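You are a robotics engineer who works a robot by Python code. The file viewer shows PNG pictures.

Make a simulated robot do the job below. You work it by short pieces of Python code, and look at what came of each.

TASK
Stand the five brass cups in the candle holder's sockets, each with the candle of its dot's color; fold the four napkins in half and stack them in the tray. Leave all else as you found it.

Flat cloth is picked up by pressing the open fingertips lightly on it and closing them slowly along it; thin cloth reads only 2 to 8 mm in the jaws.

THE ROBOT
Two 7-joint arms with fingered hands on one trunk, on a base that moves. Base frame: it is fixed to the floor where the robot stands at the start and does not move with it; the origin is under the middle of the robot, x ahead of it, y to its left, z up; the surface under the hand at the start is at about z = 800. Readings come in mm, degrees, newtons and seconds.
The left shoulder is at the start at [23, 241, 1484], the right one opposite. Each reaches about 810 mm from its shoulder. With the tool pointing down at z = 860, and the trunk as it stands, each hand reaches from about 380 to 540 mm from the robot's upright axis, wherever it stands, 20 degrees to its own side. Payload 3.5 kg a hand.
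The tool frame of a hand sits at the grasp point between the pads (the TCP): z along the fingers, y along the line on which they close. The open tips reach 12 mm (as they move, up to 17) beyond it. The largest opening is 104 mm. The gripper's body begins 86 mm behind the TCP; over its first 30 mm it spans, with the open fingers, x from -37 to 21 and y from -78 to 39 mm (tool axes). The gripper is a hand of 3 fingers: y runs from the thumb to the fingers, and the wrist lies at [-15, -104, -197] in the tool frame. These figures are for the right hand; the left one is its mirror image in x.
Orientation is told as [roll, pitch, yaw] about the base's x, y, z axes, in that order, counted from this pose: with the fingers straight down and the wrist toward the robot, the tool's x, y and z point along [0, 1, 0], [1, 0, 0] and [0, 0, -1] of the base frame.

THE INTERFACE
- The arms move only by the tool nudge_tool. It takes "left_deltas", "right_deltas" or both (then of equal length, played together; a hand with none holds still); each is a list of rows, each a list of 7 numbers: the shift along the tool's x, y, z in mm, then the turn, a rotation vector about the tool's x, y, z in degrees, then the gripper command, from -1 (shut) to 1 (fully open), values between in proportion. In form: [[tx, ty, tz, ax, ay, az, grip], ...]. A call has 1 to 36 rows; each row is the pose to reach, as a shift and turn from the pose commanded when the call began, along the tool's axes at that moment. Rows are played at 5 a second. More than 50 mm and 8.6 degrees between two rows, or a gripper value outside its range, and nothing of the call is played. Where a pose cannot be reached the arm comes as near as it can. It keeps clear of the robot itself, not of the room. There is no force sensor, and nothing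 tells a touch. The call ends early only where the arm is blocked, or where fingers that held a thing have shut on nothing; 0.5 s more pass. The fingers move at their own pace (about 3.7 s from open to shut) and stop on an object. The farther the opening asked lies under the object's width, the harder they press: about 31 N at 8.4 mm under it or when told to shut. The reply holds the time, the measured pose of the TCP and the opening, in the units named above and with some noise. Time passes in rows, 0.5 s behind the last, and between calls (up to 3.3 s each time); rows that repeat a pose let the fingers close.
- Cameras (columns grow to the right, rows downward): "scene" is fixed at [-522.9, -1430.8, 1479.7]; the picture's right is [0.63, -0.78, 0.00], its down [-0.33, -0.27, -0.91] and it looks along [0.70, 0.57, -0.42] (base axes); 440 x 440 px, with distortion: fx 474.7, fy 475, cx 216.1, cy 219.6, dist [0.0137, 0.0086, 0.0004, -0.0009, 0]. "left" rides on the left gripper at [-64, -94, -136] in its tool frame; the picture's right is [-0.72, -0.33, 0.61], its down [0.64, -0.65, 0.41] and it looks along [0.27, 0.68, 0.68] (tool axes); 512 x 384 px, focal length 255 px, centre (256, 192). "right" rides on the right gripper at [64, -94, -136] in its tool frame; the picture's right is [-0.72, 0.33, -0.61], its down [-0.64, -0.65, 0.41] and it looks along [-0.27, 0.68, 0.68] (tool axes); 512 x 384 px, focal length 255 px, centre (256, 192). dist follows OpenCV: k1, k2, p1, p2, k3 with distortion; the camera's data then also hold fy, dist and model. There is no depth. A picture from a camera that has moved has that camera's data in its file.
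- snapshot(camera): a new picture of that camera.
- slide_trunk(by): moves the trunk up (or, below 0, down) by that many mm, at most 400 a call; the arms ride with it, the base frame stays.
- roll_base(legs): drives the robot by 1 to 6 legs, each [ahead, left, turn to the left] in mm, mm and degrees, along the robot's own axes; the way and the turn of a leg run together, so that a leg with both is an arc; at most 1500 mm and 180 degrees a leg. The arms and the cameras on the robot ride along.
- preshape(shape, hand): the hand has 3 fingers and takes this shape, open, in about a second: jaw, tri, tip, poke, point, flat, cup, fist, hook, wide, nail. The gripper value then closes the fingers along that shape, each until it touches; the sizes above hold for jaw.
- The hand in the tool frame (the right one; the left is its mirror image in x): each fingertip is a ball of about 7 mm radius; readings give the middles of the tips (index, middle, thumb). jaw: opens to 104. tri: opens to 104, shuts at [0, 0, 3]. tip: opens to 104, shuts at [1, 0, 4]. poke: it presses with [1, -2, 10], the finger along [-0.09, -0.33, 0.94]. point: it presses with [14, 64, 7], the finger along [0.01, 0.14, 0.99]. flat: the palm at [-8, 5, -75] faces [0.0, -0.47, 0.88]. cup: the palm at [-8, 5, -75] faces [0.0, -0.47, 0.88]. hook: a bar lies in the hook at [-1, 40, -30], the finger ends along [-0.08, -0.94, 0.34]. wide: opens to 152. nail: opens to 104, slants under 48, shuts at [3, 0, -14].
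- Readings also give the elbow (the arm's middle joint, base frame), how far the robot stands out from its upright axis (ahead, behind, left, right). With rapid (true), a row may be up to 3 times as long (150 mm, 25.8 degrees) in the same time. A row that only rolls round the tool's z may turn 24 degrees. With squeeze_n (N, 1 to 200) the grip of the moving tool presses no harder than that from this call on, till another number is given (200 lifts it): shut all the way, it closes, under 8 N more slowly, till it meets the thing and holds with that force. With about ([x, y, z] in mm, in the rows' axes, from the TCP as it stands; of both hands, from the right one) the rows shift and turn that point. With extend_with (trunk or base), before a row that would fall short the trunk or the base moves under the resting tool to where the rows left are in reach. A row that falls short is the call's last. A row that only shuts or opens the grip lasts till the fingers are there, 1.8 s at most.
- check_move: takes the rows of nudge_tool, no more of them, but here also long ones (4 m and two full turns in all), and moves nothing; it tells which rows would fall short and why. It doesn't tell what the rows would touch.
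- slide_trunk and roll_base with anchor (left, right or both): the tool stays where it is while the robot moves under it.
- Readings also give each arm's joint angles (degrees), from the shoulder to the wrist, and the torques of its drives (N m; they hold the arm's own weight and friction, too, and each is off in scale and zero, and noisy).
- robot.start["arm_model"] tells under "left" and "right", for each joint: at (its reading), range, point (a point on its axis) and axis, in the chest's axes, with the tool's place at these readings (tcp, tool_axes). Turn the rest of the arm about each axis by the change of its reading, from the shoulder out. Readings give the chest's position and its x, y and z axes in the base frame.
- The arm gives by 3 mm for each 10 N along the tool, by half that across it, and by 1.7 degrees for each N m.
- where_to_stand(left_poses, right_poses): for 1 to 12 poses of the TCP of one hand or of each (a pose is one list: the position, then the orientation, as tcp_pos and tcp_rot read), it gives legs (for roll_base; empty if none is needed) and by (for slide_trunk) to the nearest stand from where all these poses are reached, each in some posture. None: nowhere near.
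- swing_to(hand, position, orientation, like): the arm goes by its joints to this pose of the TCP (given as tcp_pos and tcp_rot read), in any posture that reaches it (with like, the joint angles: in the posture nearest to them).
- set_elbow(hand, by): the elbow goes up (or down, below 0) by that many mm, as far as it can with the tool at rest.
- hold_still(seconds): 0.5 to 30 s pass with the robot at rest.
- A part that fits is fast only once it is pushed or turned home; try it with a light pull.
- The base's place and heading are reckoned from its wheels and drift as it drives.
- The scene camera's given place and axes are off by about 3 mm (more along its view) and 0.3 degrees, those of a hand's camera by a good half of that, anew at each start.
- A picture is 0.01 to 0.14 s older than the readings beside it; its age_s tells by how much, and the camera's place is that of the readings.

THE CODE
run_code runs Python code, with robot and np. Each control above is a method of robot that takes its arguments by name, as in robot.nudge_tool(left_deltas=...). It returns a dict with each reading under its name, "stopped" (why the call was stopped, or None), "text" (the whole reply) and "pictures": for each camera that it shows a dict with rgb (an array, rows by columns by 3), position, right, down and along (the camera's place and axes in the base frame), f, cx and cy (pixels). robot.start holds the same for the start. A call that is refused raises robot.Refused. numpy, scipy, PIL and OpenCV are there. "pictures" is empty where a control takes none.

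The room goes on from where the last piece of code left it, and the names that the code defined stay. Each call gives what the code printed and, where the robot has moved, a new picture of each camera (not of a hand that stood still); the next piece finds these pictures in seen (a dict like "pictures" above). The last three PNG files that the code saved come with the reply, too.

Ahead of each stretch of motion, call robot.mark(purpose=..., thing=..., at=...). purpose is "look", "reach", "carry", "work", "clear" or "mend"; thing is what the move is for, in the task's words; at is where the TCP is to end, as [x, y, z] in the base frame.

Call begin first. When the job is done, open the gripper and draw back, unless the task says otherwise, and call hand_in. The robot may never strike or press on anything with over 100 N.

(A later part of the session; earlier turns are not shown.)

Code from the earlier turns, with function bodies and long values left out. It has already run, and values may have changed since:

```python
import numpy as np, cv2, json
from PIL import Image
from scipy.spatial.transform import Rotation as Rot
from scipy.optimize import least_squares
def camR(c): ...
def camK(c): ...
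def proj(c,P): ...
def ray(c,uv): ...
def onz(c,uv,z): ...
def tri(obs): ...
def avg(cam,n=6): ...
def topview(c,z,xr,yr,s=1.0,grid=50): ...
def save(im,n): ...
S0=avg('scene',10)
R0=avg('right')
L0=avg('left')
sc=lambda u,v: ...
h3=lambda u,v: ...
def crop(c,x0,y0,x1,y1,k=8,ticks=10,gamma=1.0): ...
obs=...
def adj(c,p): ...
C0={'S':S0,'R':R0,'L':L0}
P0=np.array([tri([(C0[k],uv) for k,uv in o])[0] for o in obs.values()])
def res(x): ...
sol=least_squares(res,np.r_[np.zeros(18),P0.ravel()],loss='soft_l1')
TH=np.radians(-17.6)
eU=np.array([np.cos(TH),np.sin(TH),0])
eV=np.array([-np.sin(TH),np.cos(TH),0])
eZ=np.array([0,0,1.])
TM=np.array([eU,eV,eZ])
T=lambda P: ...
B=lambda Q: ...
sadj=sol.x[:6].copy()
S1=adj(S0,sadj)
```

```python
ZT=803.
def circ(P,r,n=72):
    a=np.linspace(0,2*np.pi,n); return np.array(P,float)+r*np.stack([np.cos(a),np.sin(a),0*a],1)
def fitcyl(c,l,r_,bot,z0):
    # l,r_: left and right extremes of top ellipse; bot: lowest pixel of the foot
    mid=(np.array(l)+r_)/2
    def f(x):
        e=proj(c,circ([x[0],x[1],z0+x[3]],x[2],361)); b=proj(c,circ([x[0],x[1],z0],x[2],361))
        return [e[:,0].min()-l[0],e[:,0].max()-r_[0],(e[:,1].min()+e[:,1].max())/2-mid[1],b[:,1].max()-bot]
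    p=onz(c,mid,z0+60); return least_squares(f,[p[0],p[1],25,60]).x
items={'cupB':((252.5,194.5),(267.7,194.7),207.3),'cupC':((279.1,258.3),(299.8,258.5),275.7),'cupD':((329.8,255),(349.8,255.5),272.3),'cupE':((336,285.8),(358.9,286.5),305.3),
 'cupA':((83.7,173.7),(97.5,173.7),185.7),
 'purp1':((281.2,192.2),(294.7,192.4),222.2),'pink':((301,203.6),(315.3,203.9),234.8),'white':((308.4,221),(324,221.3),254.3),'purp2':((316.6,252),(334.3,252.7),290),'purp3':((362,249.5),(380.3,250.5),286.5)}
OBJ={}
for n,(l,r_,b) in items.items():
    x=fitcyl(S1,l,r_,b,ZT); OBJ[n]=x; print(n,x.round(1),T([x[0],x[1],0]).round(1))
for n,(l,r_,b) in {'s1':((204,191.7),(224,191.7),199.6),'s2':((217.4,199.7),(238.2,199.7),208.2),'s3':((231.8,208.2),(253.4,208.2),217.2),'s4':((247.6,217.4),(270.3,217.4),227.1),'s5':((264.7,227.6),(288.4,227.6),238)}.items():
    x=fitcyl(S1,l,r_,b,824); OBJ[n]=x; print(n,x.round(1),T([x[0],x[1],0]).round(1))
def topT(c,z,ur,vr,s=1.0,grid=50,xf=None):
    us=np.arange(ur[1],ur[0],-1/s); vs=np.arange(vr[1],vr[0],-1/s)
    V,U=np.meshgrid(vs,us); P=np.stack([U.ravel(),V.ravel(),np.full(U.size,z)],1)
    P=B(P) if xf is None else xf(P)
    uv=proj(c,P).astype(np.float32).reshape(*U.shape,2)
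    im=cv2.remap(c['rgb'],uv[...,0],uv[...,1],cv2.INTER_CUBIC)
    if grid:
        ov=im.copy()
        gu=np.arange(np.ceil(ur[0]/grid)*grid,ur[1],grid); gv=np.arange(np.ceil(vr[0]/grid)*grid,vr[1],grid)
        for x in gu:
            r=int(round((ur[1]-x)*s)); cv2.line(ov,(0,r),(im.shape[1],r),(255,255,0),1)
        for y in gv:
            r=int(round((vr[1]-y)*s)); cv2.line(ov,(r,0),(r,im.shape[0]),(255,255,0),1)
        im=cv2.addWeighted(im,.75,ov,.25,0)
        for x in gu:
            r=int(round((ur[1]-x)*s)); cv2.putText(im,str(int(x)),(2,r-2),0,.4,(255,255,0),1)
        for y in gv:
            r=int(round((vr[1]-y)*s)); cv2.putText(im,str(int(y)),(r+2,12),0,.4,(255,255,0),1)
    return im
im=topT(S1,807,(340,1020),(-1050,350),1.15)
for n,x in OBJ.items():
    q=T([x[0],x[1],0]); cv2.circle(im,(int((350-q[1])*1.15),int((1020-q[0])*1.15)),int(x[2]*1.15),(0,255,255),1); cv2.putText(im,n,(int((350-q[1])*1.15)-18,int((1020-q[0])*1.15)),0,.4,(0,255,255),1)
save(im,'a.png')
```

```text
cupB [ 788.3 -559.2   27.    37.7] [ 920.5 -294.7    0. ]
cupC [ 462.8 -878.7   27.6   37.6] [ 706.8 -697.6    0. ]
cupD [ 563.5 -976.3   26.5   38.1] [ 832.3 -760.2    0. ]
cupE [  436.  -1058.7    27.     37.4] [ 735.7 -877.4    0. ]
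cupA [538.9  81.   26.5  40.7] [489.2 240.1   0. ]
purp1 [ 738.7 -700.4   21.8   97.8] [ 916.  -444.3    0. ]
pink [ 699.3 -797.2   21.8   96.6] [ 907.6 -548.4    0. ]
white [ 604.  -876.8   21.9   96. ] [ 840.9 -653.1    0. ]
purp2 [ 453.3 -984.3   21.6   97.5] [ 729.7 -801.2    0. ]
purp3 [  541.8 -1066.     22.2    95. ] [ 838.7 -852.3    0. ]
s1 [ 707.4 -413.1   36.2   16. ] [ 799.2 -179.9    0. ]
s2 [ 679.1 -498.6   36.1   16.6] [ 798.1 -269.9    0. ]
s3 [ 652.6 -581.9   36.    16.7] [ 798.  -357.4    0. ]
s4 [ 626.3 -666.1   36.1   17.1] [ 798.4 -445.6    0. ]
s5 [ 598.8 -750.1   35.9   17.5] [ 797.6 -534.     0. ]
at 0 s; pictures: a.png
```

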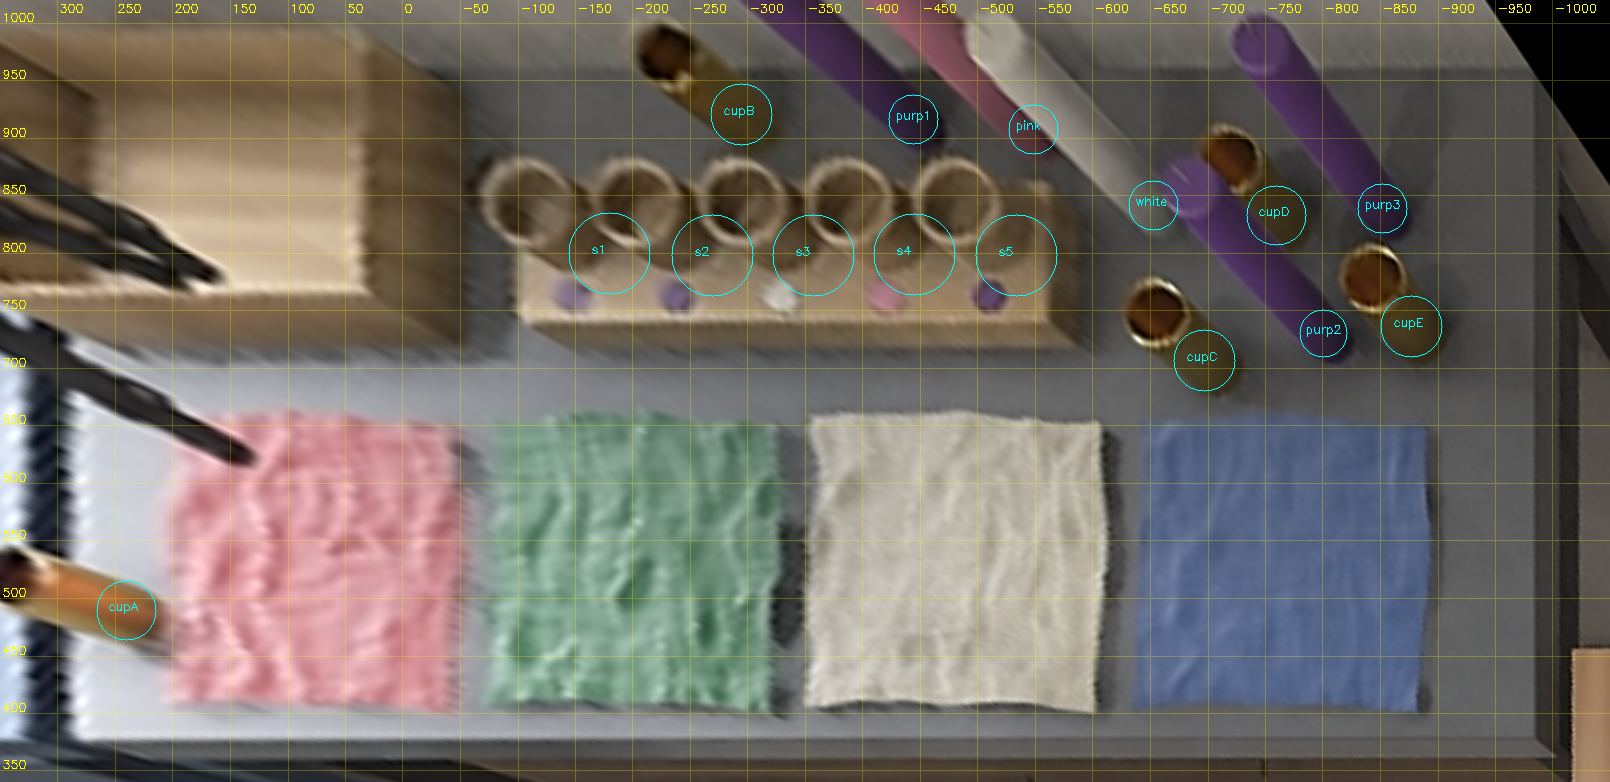

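```python
AM=robot.start['arm_model']
R0T=np.array([[0,1,0],[1,0,0],[0,0,-1.]]).T
def rpy2R(rpy): return Rot.from_euler('xyz',rpy,degrees=True).as_matrix()@R0T
def R2rpy(R): return Rot.from_matrix(R@R0T.T).as_euler('xyz',degrees=True)
def rv(a,t):
    K=np.array([[0,-a[2],a[1]],[a[2],0,-a[0]],[-a[1],a[0],0]]); return np.eye(3)+np.sin(t)*K+(1-np.cos(t))*K@K
MD={h:dict(at=np.array(m['at']),pt=np.array(m['point']),ax=np.array(m['axis'])/np.linalg.norm(m['axis'],axis=1)[:,None],tcp=np.array(m['tcp']),R=np.array(m['tool_axes']).T,rng=np.array(m['range'])) for h,m in AM.items()}
def fk(h,q):
    m=MD[h]; R=np.eye(3); t=np.zeros(3); pts=[]; axs=[]
    for i in range(7):
        pts.append(R@m['pt'][i]+t); axs.append(R@m['ax'][i])
        Ri=rv(m['ax'][i],np.radians(q[i]-m['at'][i])); t=R@(m['pt'][i]-Ri@m['pt'][i])+t; R=R@Ri
    return R@m['tcp']+t,R@m['R'],np.array(pts),np.array(axs)
def ik(h,p,R,q0,it=60):
    m=MD[h]; q=np.array(q0,float); lo=m['rng'][:,0]+3; hi=m['rng'][:,1]-3
    for i in range(it):
        P,Rc,pts,axs=fk(h,q); e=np.r_[p-P,200*Rot.from_matrix(R@Rc.T).as_rotvec()]
        if np.linalg.norm(e)<.05: break
        J=np.vstack([np.cross(axs,P-pts).T,200*axs.T])
        dq=J.T@np.linalg.solve(J@J.T+100*np.eye(6),e); dq*=min(1,.3/np.abs(dq).max())
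        q=np.clip(q+np.degrees(dq),lo,hi)
    return q,np.linalg.norm(e),pts
def chestT(U,V,a,zc):  # stand in table coords, a = heading to the left of the table normal
    return B([U,V,zc]),Rot.from_euler('z',a-17.6,degrees=True).as_matrix()
def RT(yaw=0,pitch=0,roll=0):
    # table-relative: yaw about vertical; pitch>0 fingers point forward (about tool x); roll about the closing axis (>0: fingers point to hand's left)
    return Rot.from_euler('z',yaw-17.6,degrees=True).as_matrix()@Rot.from_euler('y',-pitch,degrees=True).as_matrix()@Rot.from_euler('x',roll,degrees=True).as_matrix()@R0T
def tryik(h,st,Q,R,q0=None):
    c,Rc=chestT(*st); 
    if q0 is None: q0=[30,25,-15 if h=='left' else 15,70,0,-50,0]
    q,e,pts=ik(h,Rc.T@(B(Q)-c),Rc.T@R,q0)
    return q.round(),round(e,1),round(np.linalg.norm(pts[5]-pts[1])),T(Rc@pts[3]+c).round()
print(fk('left',MD['left']['at'])[0], fk('left',[0,0,0,2,0,0,0])[2].round())
print(fk('right',[0,0,0,2,0,0,0])[2].round(),fk('right',[0,0,0,2,0,0,0])[0])
def pose(Q,R): return [float(v) for v in np.r_[B(Q),R2rpy(R)].round(2)]
r=robot.where_to_stand(left_poses=[pose([489,240,835],RT(10))]); print(r['text'])
r=robot.where_to_stand(left_poses=[pose([920,-295,835],RT(-70,0,20))]); print(r['text'])
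r=robot.where_to_stand(left_poses=[pose([796,-184,855],RT(0))]); print(r['text'])
r=robot.where_to_stand(left_poses=[pose([900,200,950],RT(0,20))],right_poses=[pose([900,0,950],RT(0,20))]); print(r['text'])
```

```text
[ 279.5  -49.8 -481.3] [[  20.  174.    0.]
 [  20.  240.    0.]
 [  20.  241.  -90.]
 [  49.  241. -302.]
 [  23.  241. -392.]
 [  30.  241. -581.]
 [  32.  241. -636.]]
[[  20. -174.    0.]
 [  20. -240.    0.]
 [  20. -241.  -90.]
 [  49. -240. -302.]
 [  23. -241. -392.]
 [  30. -241. -581.]
 [  32. -241. -636.]] [   2.21824447 -225.50505493 -802.39057053]
legs: []
by: -300.0
legs: [[150.0, -150.0, 0.0], [0.0, 0.0, -60.0]]
by: -400.0
legs: [[225.0, -300.0, 0.0]]
by: -300.0
legs: [[225.0, -225.0, 0.0]]
by: -300.0
at 0 s; pictures: scene
```

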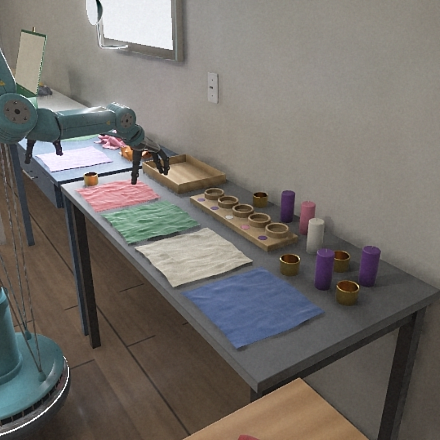

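```python
ST=dict(robot.start)
def cur(h): return np.array(ST[h+'_tcp_pos']),rpy2R(ST[h+'_tcp_rot'])
def row(p0,Rc,p,R,g): return [float(v) for v in np.r_[Rc.T@(p-p0),np.degrees(Rot.from_matrix(Rc.T@R).as_rotvec()),g]]
p0,Rc=cur('left')
for P in ([539,81,835],[600,200,835],[660,240,835],[700,240,835],[760,240,835]):
    r=robot.check_move(left_deltas=[row(p0,Rc,np.array(P,float),rpy2R([0,0,0]),1)]); print(P,r['text'])
```

```text
[539, 81, 835] left hand would fall short: row 1 (row 1: the arm is stretched; short by 59.0 mm and 0.0 degrees; the last pose is in reach with the trunk moved by -150.0 mm; with extend_with the robot looks for a place from which the rows are in reach)
left fingertips at the last pose, as now bent (base frame): [[597.0, 75.0, 832.0], [598.0, 92.0, 831.0], [480.0, 81.0, 833.0]]
[600, 200, 835] left hand would fall short: row 1 (row 1: the arm is stretched; short by 97.0 mm and 0.0 degrees; the last pose is in reach with the trunk moved by -200.0 mm; with extend_with the robot looks for a place from which the rows are in reach)
left fingertips at the last pose, as now bent (base frame): [[658.0, 194.0, 832.0], [659.0, 211.0, 831.0], [541.0, 200.0, 833.0]]
[660, 240, 835] left hand would fall short: row 1 (row 1: the arm is stretched; short by 153.0 mm and 0.0 degrees; the last pose is in reach with the trunk moved by -250.0 mm; with extend_with the robot looks for a place from which the rows are in reach)
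left fingertips at the last pose, as now bent (base frame): [[718.0, 234.0, 832.0], [719.0, 251.0, 831.0], [601.0, 240.0, 833.0]]
[700, 240, 835] left hand would fall short: row 1 (row 1: the arm is stretched; short by 193.0 mm and 0.0 degrees; the last pose is in reach with the trunk moved by -350.0 mm; with extend_with the robot looks for a place from which the rows are in reach)
left fingertips at the last pose, as now bent (base frame): [[758.0, 234.0, 832.0], [759.0, 251.0, 831.0], [641.0, 240.0, 833.0]]
[760, 240, 835] left hand would fall short: row 1 (row 1: the arm is stretched; short by 249.0 mm and 0.0 degrees; the last pose is in reach with the trunk moved by -450.0 mm; with extend_with the robot looks for a place from which the rows are in reach)
left fingertips at the last pose, as now bent (base frame): [[818.0, 234.0, 832.0], [819.0, 251.0, 831.0], [701.0, 240.0, 833.0]]
at 0 s; pictures: scene
```

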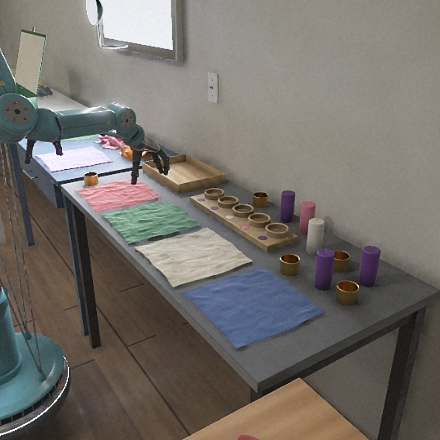

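```python
import re
for z in (835,1000):
  for x in range(640,1000,20):
    r=robot.check_move(left_deltas=[row(p0,Rc,np.array([x,240,z],float),rpy2R([0,0,0]),1)]); t=r['text'].split('\n')[0]; print(z,x,t[t.find('degrees;')+8:][:110])
```

```text
835 640  the last pose is in reach with the trunk moved by -250.0 mm; with extend_with the robot looks for a place fro
835 660  the last pose is in reach with the trunk moved by -250.0 mm; with extend_with the robot looks for a place fro
835 680  the last pose is in reach with the trunk moved by -300.0 mm; with extend_with the robot looks for a place fro
835 700  the last pose is in reach with the trunk moved by -350.0 mm; with extend_with the robot looks for a place fro
835 720  the last pose is in reach with the trunk moved by -350.0 mm; with extend_with the robot looks for a place fro
835 740  the last pose is in reach with the trunk moved by -400.0 mm; with extend_with the robot looks for a place fro
835 760  the last pose is in reach with the trunk moved by -450.0 mm; with extend_with the robot looks for a place fro
835 780  the last pose is in reach with the trunk moved by -500.0 mm; with extend_with the robot looks for a place fro
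835 800  the last pose is in reach with the trunk moved by -550.0 mm; with extend_with the robot looks for a place fro
835 820  the last pose is in reach with the trunk moved by -500.0 mm; with extend_with the robot looks for a place fro
835 840  the last pose is in reach with the trunk moved by -550.0 mm; with extend_with the robot looks for a place fro
835 860  no clear posture reaches the last pose from here; it does with the base 200.0 mm ahead and 0.0 to the left an
835 880  no clear posture reaches the last pose from here; it does with the base 200.0 mm ahead and 0.0 to the left an
835 900  no clear posture reaches the last pose from here; it does with the base 300.0 mm ahead and 0.0 to the left an
835 920  no clear posture reaches the last pose from here; it does with the base 300.0 mm ahead and 0.0 to the left an
835 940  no clear posture reaches the last pose from here; it does with the base 300.0 mm ahead and 0.0 to the left an
835 960  no clear posture reaches the last pose from here; it does with the base 300.0 mm ahead and 0.0 to the left an
835 980  no clear posture reaches the last pose from here; it does with the base 300.0 mm ahead and 0.0 to the left an
1000 640  the last pose is in reach with the trunk moved by -100.0 mm; with extend_with the robot looks for a place fro
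1000 660  the last pose is in reach with the trunk moved by -150.0 mm; with extend_with the robot looks for a place fro
1000 680  the last pose is in reach with the trunk moved by -200.0 mm; with extend_with the robot looks for a place fro
1000 700  the last pose is in reach with the trunk moved by -250.0 mm; with extend_with the robot looks for a place fro
1000 720  the last pose is in reach with the trunk moved by -200.0 mm; with extend_with the robot looks for a place fro
1000 740  the last pose is in reach with the trunk moved by -250.0 mm; with extend_with the robot looks for a place fro
1000 760  the last pose is in reach with the trunk moved by -300.0 mm; with extend_with the robot looks for a place fro
1000 780  the last pose is in reach with the trunk moved by -400.0 mm; with extend_with the robot looks for a place fro
1000 800  no clear posture reaches the last pose from here; it does with the base 100.0 mm ahead and 0.0 to the left an
1000 820  no clear posture reaches the last pose from here; it does with the base 200.0 mm ahead and 0.0 to the left an
1000 840  no clear posture reaches the last pose from here; it does with the base 200.0 mm ahead and 0.0 to the left an
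1000 860  no clear posture reaches the last pose from here; it does with the base 200.0 mm ahead and 0.0 to the left an
1000 880  no clear posture reaches the last pose from here; it does with the base 200.0 mm ahead and 0.0 to the left an
1000 900  no clear posture reaches the last pose from here; it does with the base 200.0 mm ahead and 0.0 to the left an
1000 920  no clear posture reaches the last pose from here; it does with the base 300.0 mm ahead and 0.0 to the left an
1000 940  no clear posture reaches the last pose from here; it does with the base 300.0 mm ahead and 0.0 to the left an
1000 960  no clear posture reaches the last pose from here; it does with the base 300.0 mm ahead and 0.0 to the left an
1000 980  no clear posture reaches the last pose from here; it does with the base 300.0 mm ahead and 0.0 to the left an
at 0 s; pictures: scene
```

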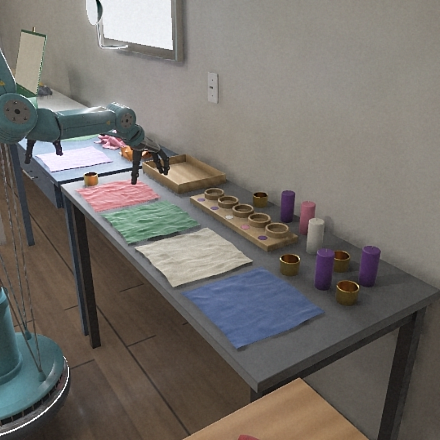

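```python
from scipy.spatial.transform import Slerp
from scipy.ndimage import gaussian_filter1d
LOG=[]
def upd(r,show=True,hands=('left','right')):
    global ST
    for k,v in r.items():
        if k not in('pictures','text'): ST[k]=v
    LOG.append({k:v for k,v in r.items() if k!='pictures'})
    if r.get('stopped'): print('STOPPED:',r['stopped'],'\n',r['text'])
    if show:
        for h in hands:
            p,R=cur(h); e=Rot.from_matrix(TM@R@R0T.T).as_euler('xyz',degrees=True)
            print(h,'T',T(p).round(1),'roll,pitch,yaw(T)',(e*[1,-1,1]).round(1),'gap',ST[h+'_finger_gap'],'q',ST[h+'_joint angles'],'elbow',T(ST[h+'_elbow']).round())
        print('t',ST['t'],'base',ST['robot x, y, heading'],'chest',ST['chest position'])
    return r
def dense(wps,blend=40):
    # wps: list of (p,R,g); returns dense p, R, g with rounded corners
    n=len(wps); P=np.array([w[0] for w in wps],float); G=np.array([w[2] for w in wps],float)
    Rs=Rot.from_matrix(np.array([w[1] for w in wps]))
    rvs=np.degrees((Rs[0].inv()*Rs).as_rotvec())
    X=np.c_[P,rvs,G]; L=np.maximum(np.linalg.norm(np.diff(P,axis=0),axis=1),1e-6)
    bl=np.broadcast_to(blend,(max(n-2,0),))
    out=[X[0]]
    for i in range(1,n):
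        if i<n-1:
            a=min(bl[i-1]/L[i-1],.5 if i>1 else .9); b=min(bl[i-1]/L[i],.5 if i<n-2 else .9)
            A=X[i]+(X[i-1]-X[i])*a; C=X[i]+(X[i+1]-X[i])*b
            out+=list(np.linspace(out[-1],A,40)[1:])
            out+=[(1-t)**2*A+2*t*(1-t)*X[i]+t*t*C for t in np.linspace(0,1,30)[1:]]
        else: out+=list(np.linspace(out[-1],X[i],40)[1:])
    X=np.array(out); return X,Rs[0]
def timing(Xs,v=44,w=7.5,acc=.34,vend=None):
    ds=np.max([np.maximum(np.linalg.norm(np.diff(X[:,:3],axis=0),axis=1)/v,np.linalg.norm(np.diff(X[:,3:6],axis=0),axis=1)/w) for X in Xs],0)+1e-7
    s=np.r_[0,np.cumsum(ds)]; S=s[-1]
    sg=np.linspace(0,S,2000); mid=(sg[1:]+sg[:-1])/2
    vel=np.minimum(1,np.minimum(np.sqrt(2*acc*mid),np.sqrt(2*(acc if vend is None else vend)*(S-mid))))
    t=np.r_[0,np.cumsum(np.diff(sg)/vel)]; N=max(1,int(np.ceil(t[-1])))
    sk=np.interp(np.linspace(0,t[-1],N+1)[1:],t,sg)
    return [np.array([np.interp(sk,s,X[:,j]) for j in range(7)]).T for X in Xs]
GR={'left':1.,'right':1.}
def g_of(gap): return float(np.clip(gap/52-1,-1,1))
def plan(wl=None,wr=None,blend=40,start=None,**kw):
    hs=[(h,w) for h,w in (('left',wl),('right',wr)) if w]
    D=[]
    for h,w in hs:
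        p0,Rc=cur(h) if not start else start[h]
        D.append(dense([(p0,Rc,GR[h])]+[(B(Q),R,g) for Q,R,g in w],blend))
    Y=timing([d[0] for d in D],**kw); rows={}
    for (h,w),y,d in zip(hs,Y,D):
        p0,Rc=cur(h) if not start else start[h]
        rows[h+'_deltas']=[[float(a) for a in np.r_[Rc.T@(x[:3]-p0),x[3:6],np.clip(x[6],-1,1)]] for x in y]
    return rows
def chk(rows):
    print({k:len(v) for k,v in rows.items()}); r=robot.check_move(**rows); print(r['text']); return r
def go(rows,show=True,**kw):
    r=robot.nudge_tool(**rows,**kw)
    for k,v in rows.items(): GR[k[:-7]]=v[-1][6]
    return upd(r,show,[k[:-7] for k in rows])
def mark(p,thing,Q): robot.mark(purpose=p,thing=thing,at=[float(a) for a in B(Q).round()])
rows=plan(wl=[([478,232,935],RT(0),g_of(82))]); chk(rows); print(np.round(rows['left_deltas'],1))
print(T(cur('left')[0]),T(cur('right')[0]))
```

```text
{'left_deltas': 10}
every row is in reach
left fingertips at the last pose, as now bent (base frame): [[579.0, 54.0, 932.0], [585.0, 69.0, 931.0], [470.0, 95.0, 933.0]]
[[ 3.200e+00  6.200e+00  1.600e+00 -0.000e+00 -0.000e+00  4.000e-01
   1.000e+00]
 [ 1.210e+01  2.370e+01  6.300e+00 -0.000e+00 -0.000e+00  1.700e+00
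   1.000e+00]
 [ 2.680e+01  5.250e+01  1.390e+01 -0.000e+00 -0.000e+00  3.700e+00
   9.000e-01]
 [ 4.490e+01  8.810e+01  2.340e+01 -0.000e+00 -1.000e-01  6.300e+00
   8.000e-01]
 [ 6.310e+01  1.237e+02  3.280e+01 -1.000e-01 -1.000e-01  8.800e+00
   8.000e-01]
 [ 8.130e+01  1.593e+02  4.230e+01 -1.000e-01 -1.000e-01  1.130e+01
   7.000e-01]
 [ 9.940e+01  1.949e+02  5.170e+01 -1.000e-01 -1.000e-01  1.390e+01
   7.000e-01]
 [ 1.141e+02  2.237e+02  5.930e+01 -1.000e-01 -2.000e-01  1.590e+01
   6.000e-01]
 [ 1.230e+02  2.412e+02  6.400e+01 -1.000e-01 -2.000e-01  1.720e+01
   6.000e-01]
 [ 1.262e+02  2.474e+02  6.560e+01 -1.000e-01 -2.000e-01  1.760e+01
   6.000e-01]]
[ 280.52162154   36.74111932 1000.6       ] [ 502.0205847  -285.15185874  987.9       ]
at 0 s; pictures: scene
```

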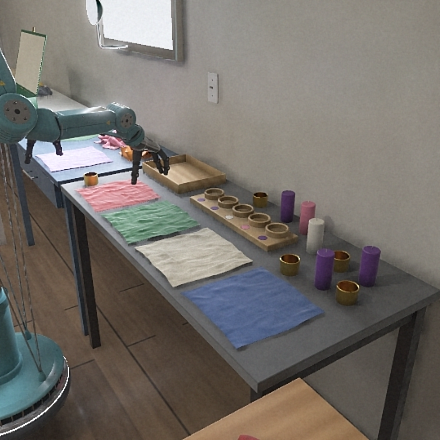

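```python
mark('reach','brass cup',[484,236,835])
go(plan(wl=[([481,236,930],RT(0),g_of(82))]))
print(ST['left_fingertips'])
r=upd(robot.slide_trunk(by=-350,anchor='both')); print(r['text'])
```

```text
left T [480.9 236.4 931.1] roll,pitch,yaw(T) [0.1 0.3 0.2] gap 80.1 q [38.8, 7.6, -61.4, 46.4, 19.6, -33.1, 32.1] elbow [ 134.  310. 1256.]
t 2.6 base [-2.3, -2.4, 0.1] chest [2.8, 0.1, 1484.1]
[[-5.9, 46.7, 4.3], [11.3, 47.4, 3.9], [-0.3, -47.9, 3.4]]
left T [481.  236.  931.4] roll,pitch,yaw(T) [0.1 0.4 0.3] gap 81.0 q [64.9, 22.7, -46.8, 114.3, 35.9, -99.5, 41.6] elbow [214. 423. 977.]
right T [ 501.9 -285.   989. ] roll,pitch,yaw(T) [ 0.   0.1 17.6] gap 103.7 q [7.8, 58.5, 39.5, 132.7, 68.9, -101.9, 20.0] elbow [ 251. -452.  987.]
t 8.5 base [-2.3, -2.4, 0.1] chest [69.1, 0.0, 1134.1]
t: 8.5
left_tcp_pos: [529.8, 79.5, 931.4]
left_tcp_rot: [0.1, -0.4, -17.3]
left_finger_gap: 81.0
left_shape: jaw
left_fingertips: [[-5.9, 46.7, 4.3], [11.3, 47.4, 3.9], [0.4, -49.8, 2.2]]
left_joint angles: [64.9, 22.7, -46.8, 114.3, 35.9, -99.5, 41.6]
left_joint torques: [10.18, -0.26, 3.24, 2.4, -0.54, 0.84, 0.01]
left_elbow: [332.0, 338.0, 977.0]
right_tcp_pos: [392.2, -423.4, 989.0]
right_tcp_rot: [0.0, -0.1, 0.0]
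right_finger_gap: 103.7
right_shape: jaw
right_fingertips: [[6.0, 57.6, 2.9], [-10.9, 59.3, 4.4], [0.3, -58.7, 1.8]]
right_joint angles: [7.8, 58.5, 39.5, 132.7, 68.9, -101.9, 20.0]
right_joint torques: [3.64, 9.77, 3.73, 1.16, -0.25, 0.71, -0.05]
right_elbow: [103.0, -507.0, 987.0]
trunk travel left (down, up): [-228.0, 526.0]
robot x, y, heading: [-2.3, -2.4, 0.1]
stands out: [600.0, 240.0, 410.0, 580.0]
chest position: [69.1, 0.0, 1134.1]
chest axes: [[0.9814, 0.0, -0.1921], [0.0, 1.0, 0.0], [0.1921, 0.0, 0.9814]]
at 9 s; pictures: scene, left
```

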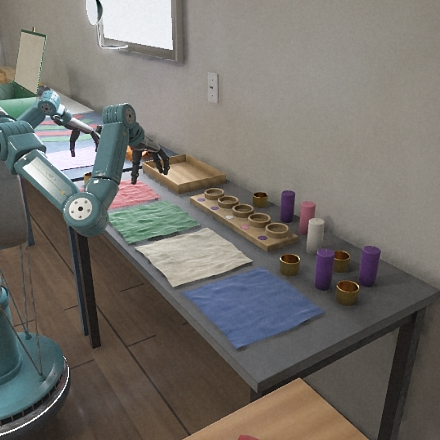

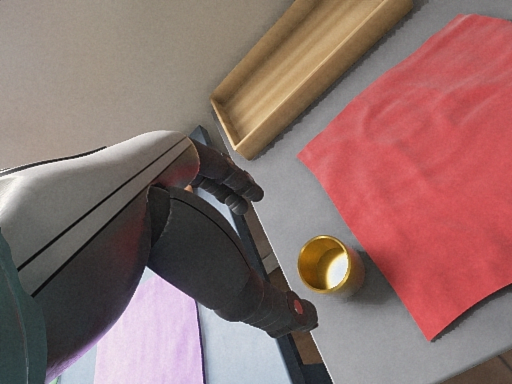

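```python
L1=avg('left',5); S2=avg('scene',5)
save(crop(L1,280,220,380,310,10),'a.png')
save(crop(S2,0,80,160,440,3,20,.7),'b.png')
save(topT(L1,805,(350,980),(-150,350),1.6),'c.png')
print({k:v for k,v in L1.items() if k!='rgb'})
```

```text
{'position': array([ 419.9,   46.7, 1066.6]), 'right': array([-0.5211, -0.5902, -0.6164]), 'down': array([-0.4304,  0.8055, -0.4073]), 'along': array([ 0.7369,  0.053 , -0.6739]), 'f': 254.8, 'cx': 256.0, 'cy': 192.0, 'age_s': 0.025}
at 9 s; pictures: a.png, b.png, c.png
```

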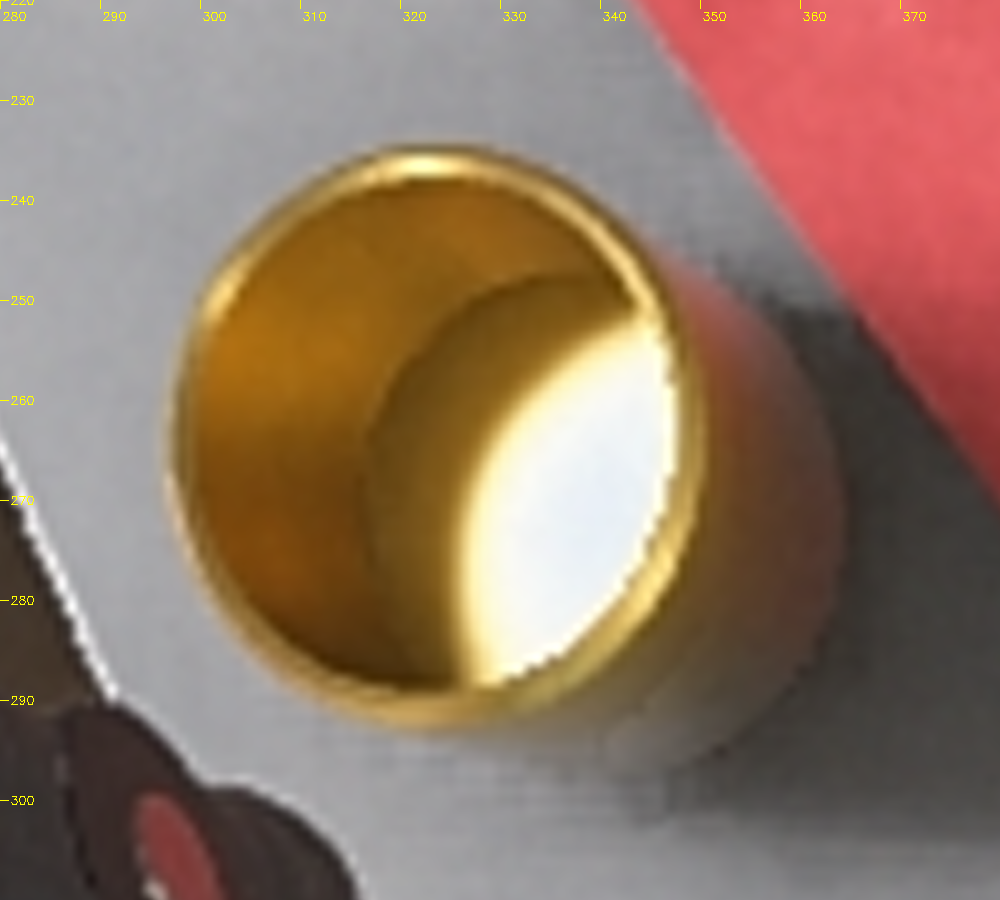

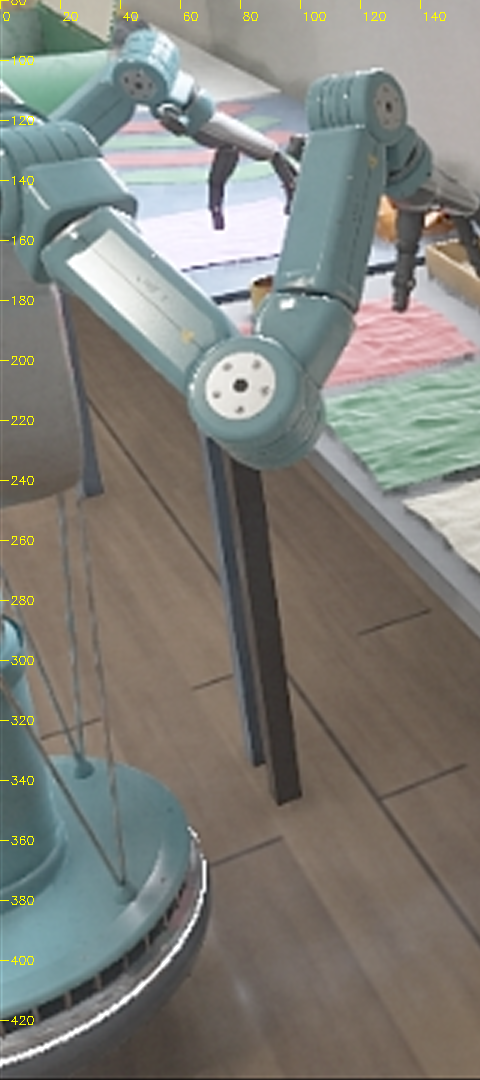

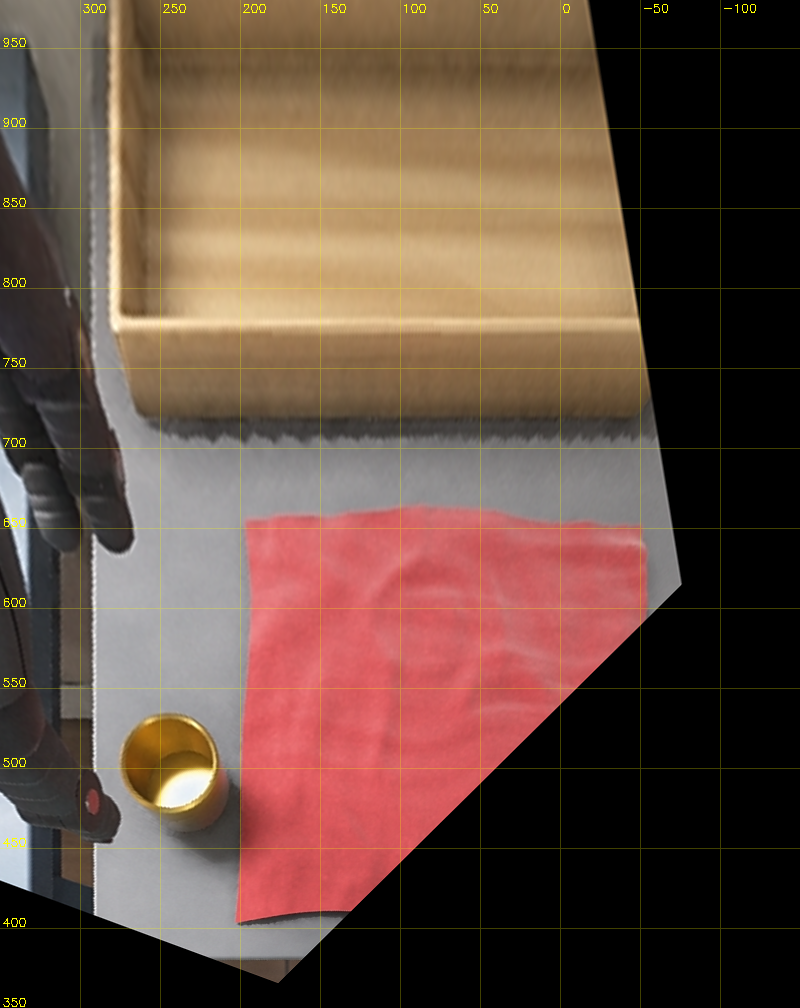

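```python
def cp(pts,x0,y0,k): return [(x0+u/k,y0+v/k) for u,v in pts]
def cres(c,pts,ctr,z,r): return [np.linalg.norm(onz(c,uv,z)[:2]-ctr[:2])-r for uv in pts]
o=cp([(430,143),(300,188),(205,295),(166,450),(185,560),(250,660),(340,715),(430,730),(530,712),(640,630),(695,530),(706,430),(680,310),(620,215),(530,162)],280,220,10)
i_=cp([(430,183),(310,218),(225,315),(194,450),(210,550),(275,640),(350,680),(430,690),(520,675),(620,600),(665,520),(678,420),(655,320),(600,245),(520,198)],280,220,10)
b=cp([(760,300),(815,380),(845,490),(835,600),(790,690),(720,750),(660,770)],280,220,10)
for zt in (802,805,808):
    f=lambda x: cres(L1,o,x,x[2]-1,x[3])+cres(L1,i_,x,x[2]-1,x[4])+cres(L1,b,x,zt,x[3])
    s_=least_squares(f,[539,81,841,27,24]); x=s_.x; print(zt,x.round(1),T([x[0],x[1],x[2]]).round(1),np.abs(s_.fun).max().round(2), proj(S1,x[:3]).round(1))
# table height from L0/L1 common features
save(crop(L1,190,0,512,345,4,20),'a.png'); save(crop(L0,190,0,512,300,4,20),'b.png')
```

```text
802 [536.3  76.3 839.6  27.4  24.2] [488.1 234.9 839.6] 1.14 [[ 90.9 175.1]]
805 [535.   76.  842.2  27.1  23.9] [486.9 234.2 842.2] 1.12 [[ 90.6 174.5]]
808 [533.6  75.7 844.8  26.7  23.6] [485.8 233.5 844.8] 1.11 [[ 90.3 174. ]]
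at 9 s; pictures: a.png, b.png
```

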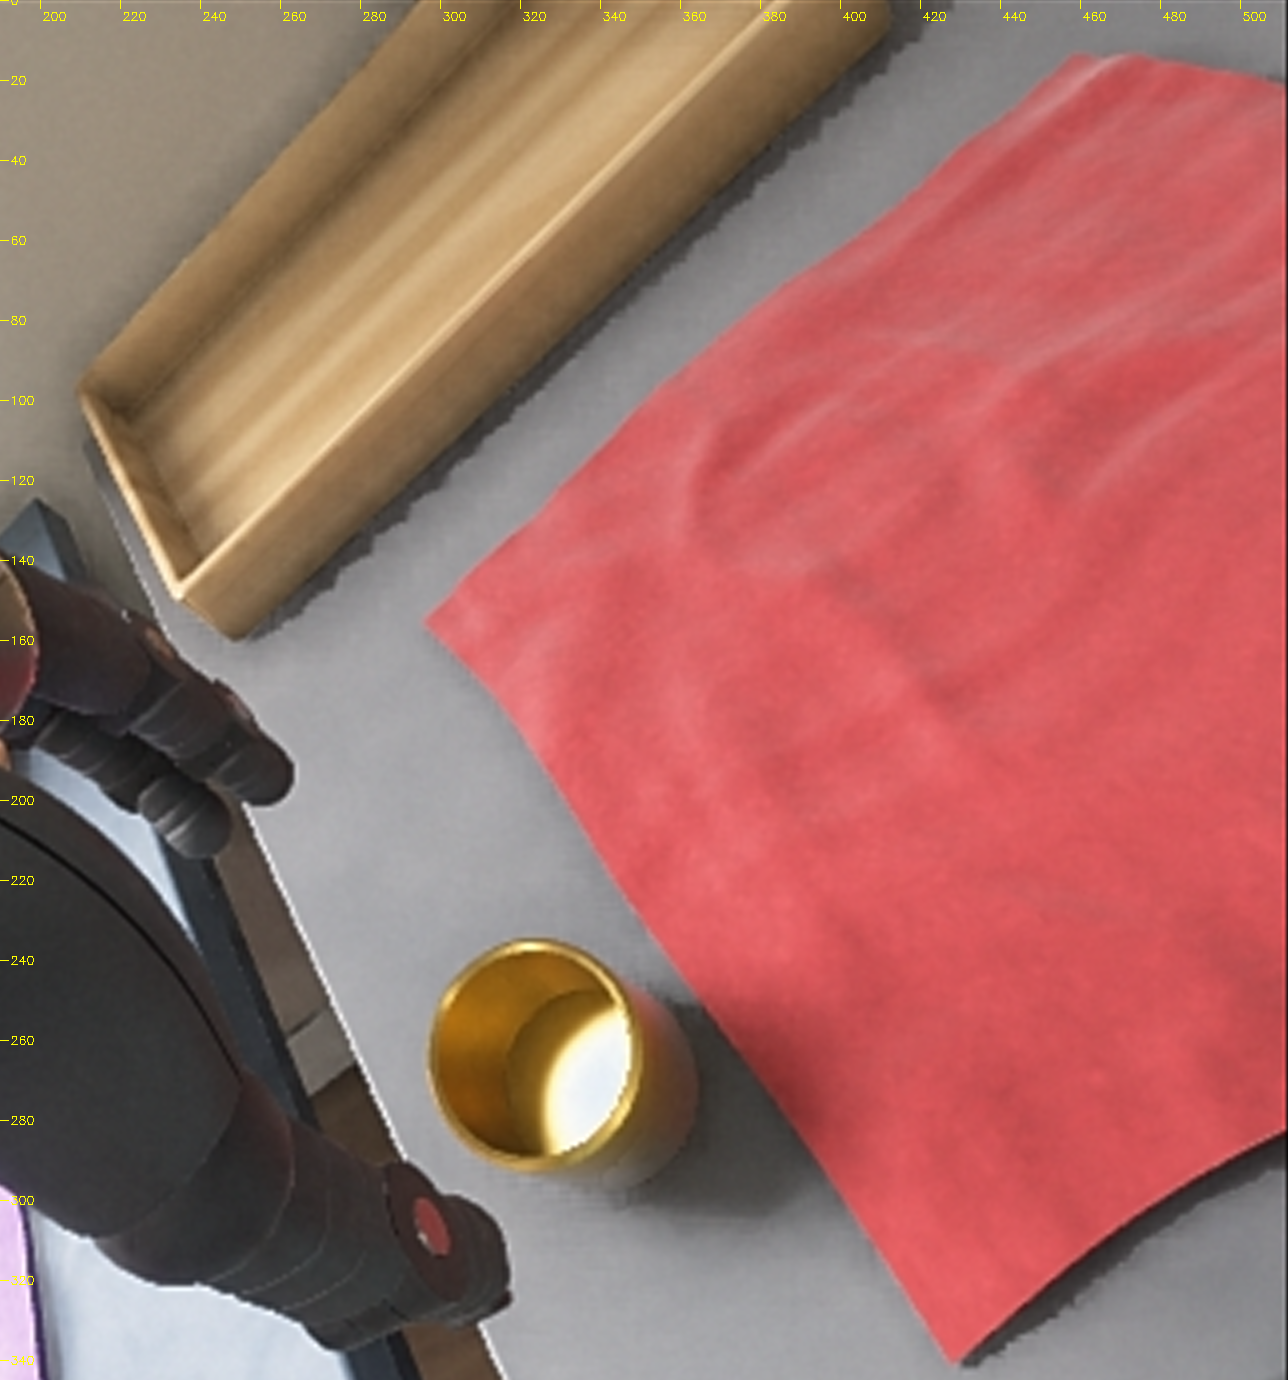

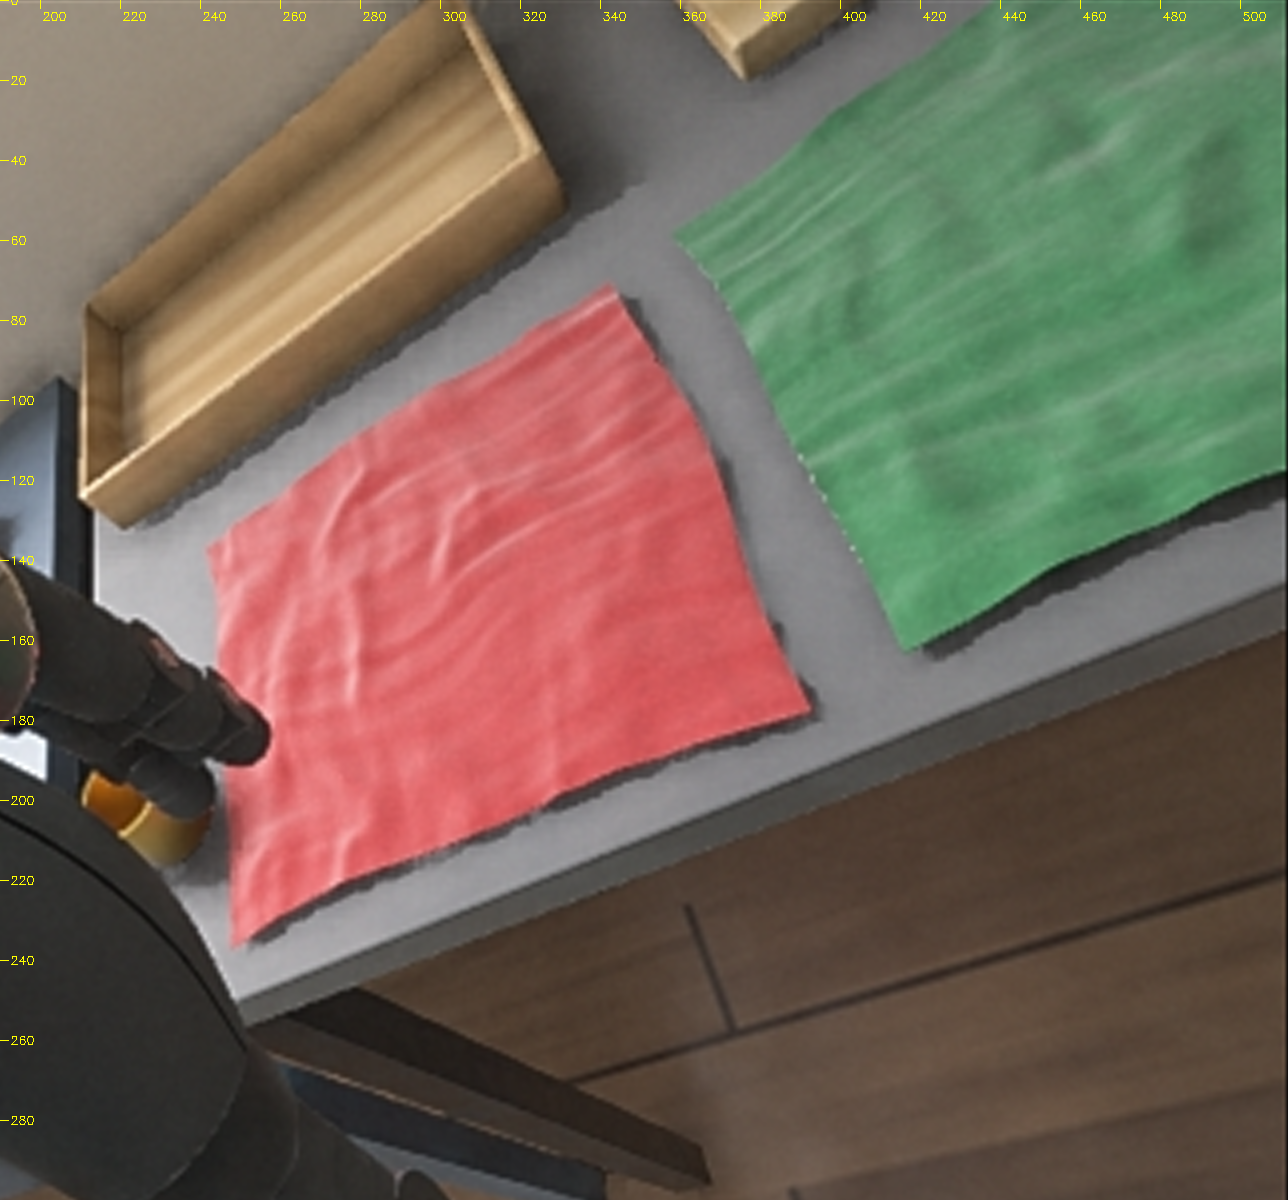

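```python
c4=lambda u,v:(190+u/4,v/4)
for n,(a,b) in {'red nl':((955,1366),(232,950)),'red fl':((422,622),(205,549)),'red fr':((1075,53),(611,283)),'tray bot nl':((236,641),(122,529)),'tray top nl':((176,597),(80,495)),'tray top fl':((78,386),(86,305))}.items():
    P,e=tri([(L1,c4(*a)),(L0,c4(*b))]); print(n,T(P).round(1),e)
# table front edge: two planes
e0=[c4(240,1000),c4(1285,585)]
def plane(c,a,b): n=np.cross(ray(c,a),ray(c,b)); n/=np.linalg.norm(n); return n,n@c['position']
save(crop(L1,400,300,512,384,8),'a.png')
p,R=cur('left'); im=crop(L1,200,150,340,350,6)
for t in ST['left_fingertips']:
    P=p+R@t; uv=proj(L1,P)[0]; d=(P-L1['position'])@L1['along']
    cv2.circle(im,(int((uv[0]-200)*6),int((uv[1]-150)*6)),int(7*254.8/d*6),(0,255,0),1)
save(im,'b.png')
for z in (800,803,806): print(z,[T(onz(L0,uv,z)).round(1) for uv in e0])
```

```text
red nl [403.4 202.7 804.4] [array([-0. , -0.3]), array([-0. ,  0.1])]
red fl [654.8 197.2 805.7] [array([-0.1, -0.3]), array([0. , 0.2])]
red fr [653.1 -52.2 803.4] [array([0. , 0.1]), array([-0. , -0.1])]
tray bot nl [722.7 263.7 804.8] [array([-0.2, -0.4]), array([0.1, 0.3])]
tray top nl [725.7 265.3 840.2] [array([-0.4, -0.6]), array([0.2, 0.4])]
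tray top fl [943.7 264.8 837.2] [array([-0.3, -0.3]), array([0.2, 0.2])]
800 [array([381.6, 203.9, 800. ]), array([ 381.6, -161.5,  800. ])]
803 [array([380. , 201.6, 803. ]), array([ 380.1, -160.5,  803. ])]
806 [array([378.5, 199.3, 806. ]), array([ 378.6, -159.6,  806. ])]
at 9 s; pictures: a.png, b.png
```

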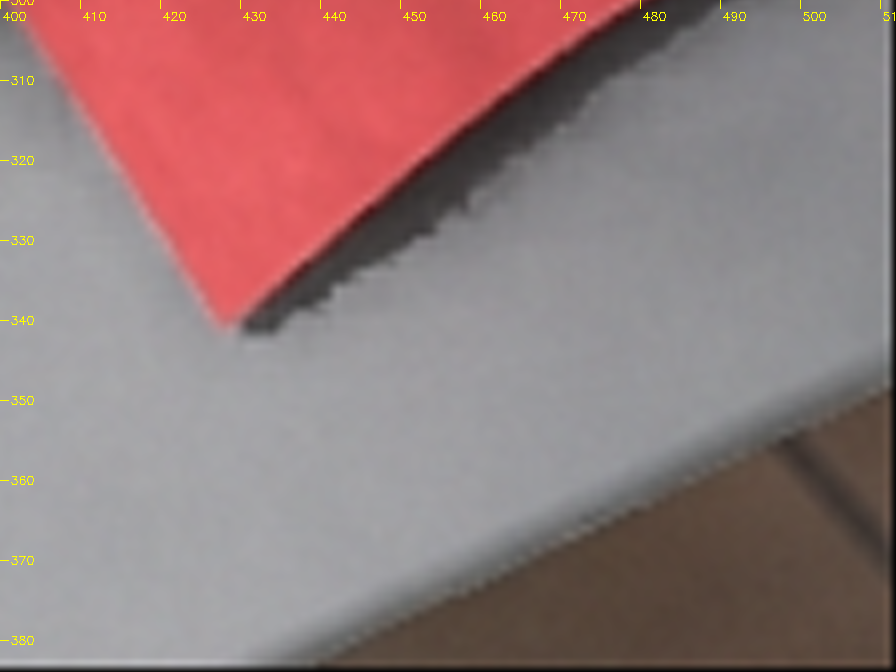

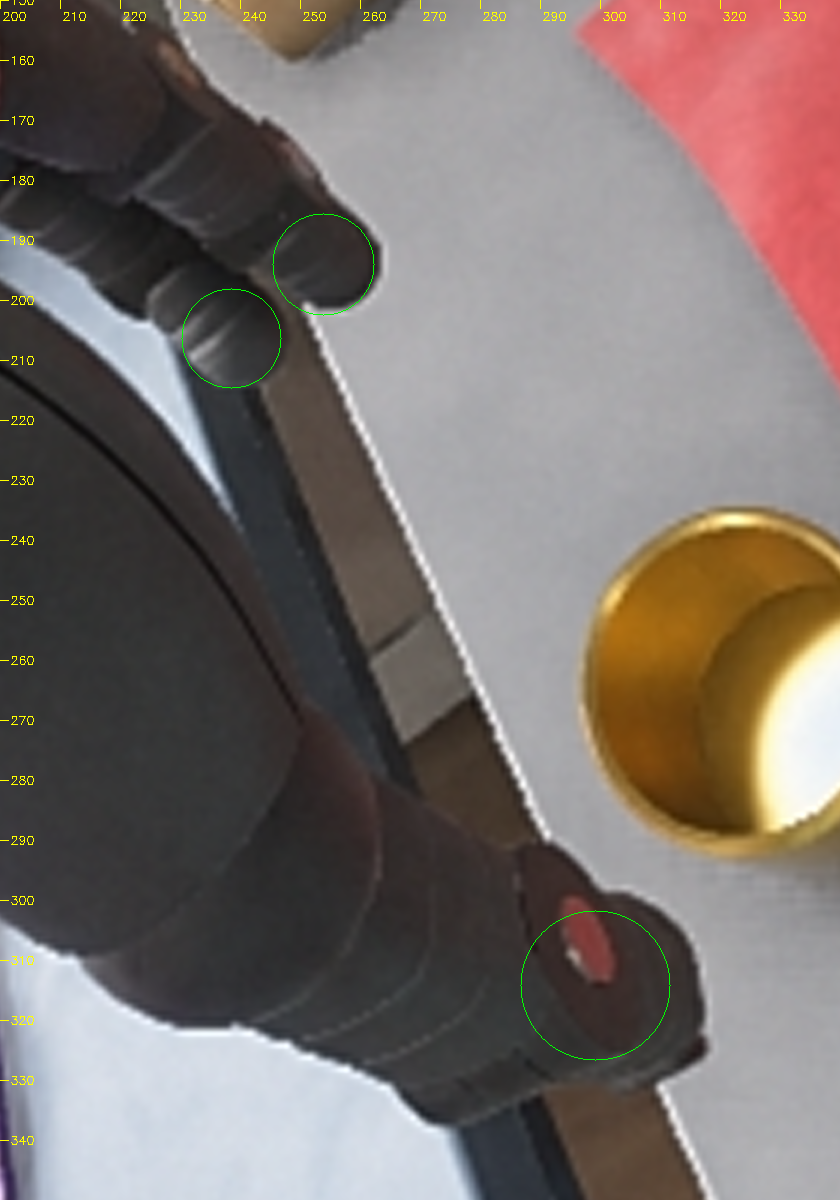

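```python
ZT=802.5
for uv in [(27,235),(24,205),(20,176),(20,245),(28,250),(33,300),(41,374),(68,372)]:
    d=ray(S1,uv); c=S1['position']; t=-(c[:2]@d[:2])/(d[:2]@d[:2]); print(uv,(c+t*d).round(), round(np.linalg.norm((c+t*d)[:2])))
CH=np.array(ST['chest axes']).T; CP=np.array(ST['chest position'])
def ik_st(h,st,Q,R,zc=None):
    U,V,a=st; Rz=Rot.from_euler('z',a-17.6,degrees=True).as_matrix()
    c=B([U,V,0])+Rz@CP; Rc=Rz@CH
    best=[]
    sg=1 if h=='left' else -1
    for q0 in ([65,22,-47*sg,100,36*sg,-90,41*sg],[70,40,-20*sg,60,20*sg,-60,0],[70,10,-60*sg,60,50*sg,-60,30*sg]):
        q,e,pts=ik(h,Rc.T@(B(Q)-c),Rc.T@R,q0); best.append((round(e),q,pts))
    e,q,pts=min(best,key=lambda b:b[0])
    w=Rc.T@(B(Q)+R@np.array([15*sg,-104,-197])-c)
    return 'err %d dist %d q %s'%(e,np.linalg.norm(w-pts[1]),q.round())
tests=[('left','s1',[796,-184,856],RT(0)),('left','cupB',[920,-295,834],RT(-70,0,-20)),('left','s2',[796,-272,856],RT(-40,0,-20)),
('left','purp1',[916,-444,880],RT(-70,0,-20)),('left','s1c',[796,-184,1000],RT(-40,0,-20)),
('right','cupC',[707,-698,834],RT(0)),('right','cupD',[832,-760,834],RT(0)),('right','cupE',[736,-877,834],RT(-10)),('right','s3',[796,-360,856],RT(30)),
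('right','pink',[908,-548,880],RT(50,0,20)),('right','purp3',[839,-852,880],RT(-10)),('right','s2c',[796,-272,905],RT(35)),('right','s2c hi',[796,-272,1000],RT(35)),('right','purp2 hi',[730,-801,1010],RT(0))]
print(RT(-70,0,-20)[:,2]@TM.T)
for st in [(170,-430,0),(190,-430,0)]:
    print(st)
    for h,n,Q,R in tests: print(' ',h,n,ik_st(h,st,Q,R))
```

```text
(27, 235) [156. -78. 774.] 174
(24, 205) [162. -83. 880.] 182
(20, 176) [166. -85. 977.] 186
(20, 245) [133. -64. 742.] 148
(28, 250) [151. -75. 720.] 169
(33, 300) [139. -67. 525.] 154
(41, 374) [120. -56. 198.] 133
(68, 372) [ 199. -109.  181.] 227
[-0.3213938  -0.11697778 -0.93969262]
(170, -430, 0)
  left s1 err 0 dist 440 q [ 59.  36. -42.  93.  35. -79.  35.]
  left cupB err 100 dist 712 q [ 88.   4. -43.   9.  82. -77. -67.]
  left s2 err 0 dist 520 q [ 67.  26. -39.  65.  76. -74. -15.]
  left purp1 err 97 dist 713 q [ 83.  -5. -33.  27.  66. -73. -46.]
  left s1c err 0 dist 529 q [ 81.  33. -32.  61.  81. -92. -16.]
  right cupC err 0 dist 360 q [ 37. -20.  25. 115. -13. -96. -30.]
  right cupD err 0 dist 490 q [ 62. -12.  41.  77. -18. -80. -36.]
  right cupE err 0 dist 435 q [ 57.  -7.  52.  95. -15. -90. -45.]
  right s3 err 0 dist 522 q [ 59. -20. -21.  64.   3. -78.   0.]
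  right pink err 50 dist 648 q [ 93.  -4.  68.  10. -24. -74. -55.]
  right purp3 err 0 dist 510 q [ 70.  -2.  44.  69. -21. -81. -31.]
  right s2c err 20 dist 565 q [ 82. -20. -49.  40.  32. -67.  15.]
  right s2c hi err 27 dist 568 q [ 95. -20. -49.  38.  41. -74.  15.]
  right purp2 hi err 0 dist 402 q [  80.  -16.   48.  104.  -36. -112.  -55.]
(190, -430, 0)
  left s1 err 0 dist 420 q [ 57.  39. -41.  99.  35. -81.  38.]
  left cupB err 90 dist 692 q [ 81.   7. -29.  24.  66. -84. -60.]
  left s2 err 0 dist 501 q [ 63.  29. -38.  73.  76. -74. -11.]
  left purp1 err 95 dist 693 q [ 92. -11. -30.   5.  65. -75. -56.]
  left s1c err 0 dist 510 q [ 78.  36. -30.  69.  82. -92. -12.]
  right cupC err 0 dist 341 q [ 34. -20.  24. 120. -12. -98. -30.]
  right cupD err 0 dist 471 q [ 59. -14.  41.  83. -18. -83. -38.]
  right cupE err 0 dist 418 q [ 55.  -8.  53. 100. -14. -93. -47.]
  right s3 err 0 dist 505 q [ 55. -20. -23.  71.   2. -81.   1.]
  right pink err 36 dist 628 q [ 91.  -3.  47.  10.  -5. -76. -53.]
  right purp3 err 0 dist 491 q [ 67.  -4.  45.  76. -21. -84. -33.]
  right s2c err 6 dist 549 q [ 76. -20. -46.  51.  25. -73.  16.]
  right s2c hi err 9 dist 552 q [ 90. -20. -46.  49.  34. -80.  18.]
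  right purp2 hi err 0 dist 384 q [  82.  -19.   52.  109.  -41. -112.  -61.]
at 9 s; pictures: none, as the robot has not moved
```

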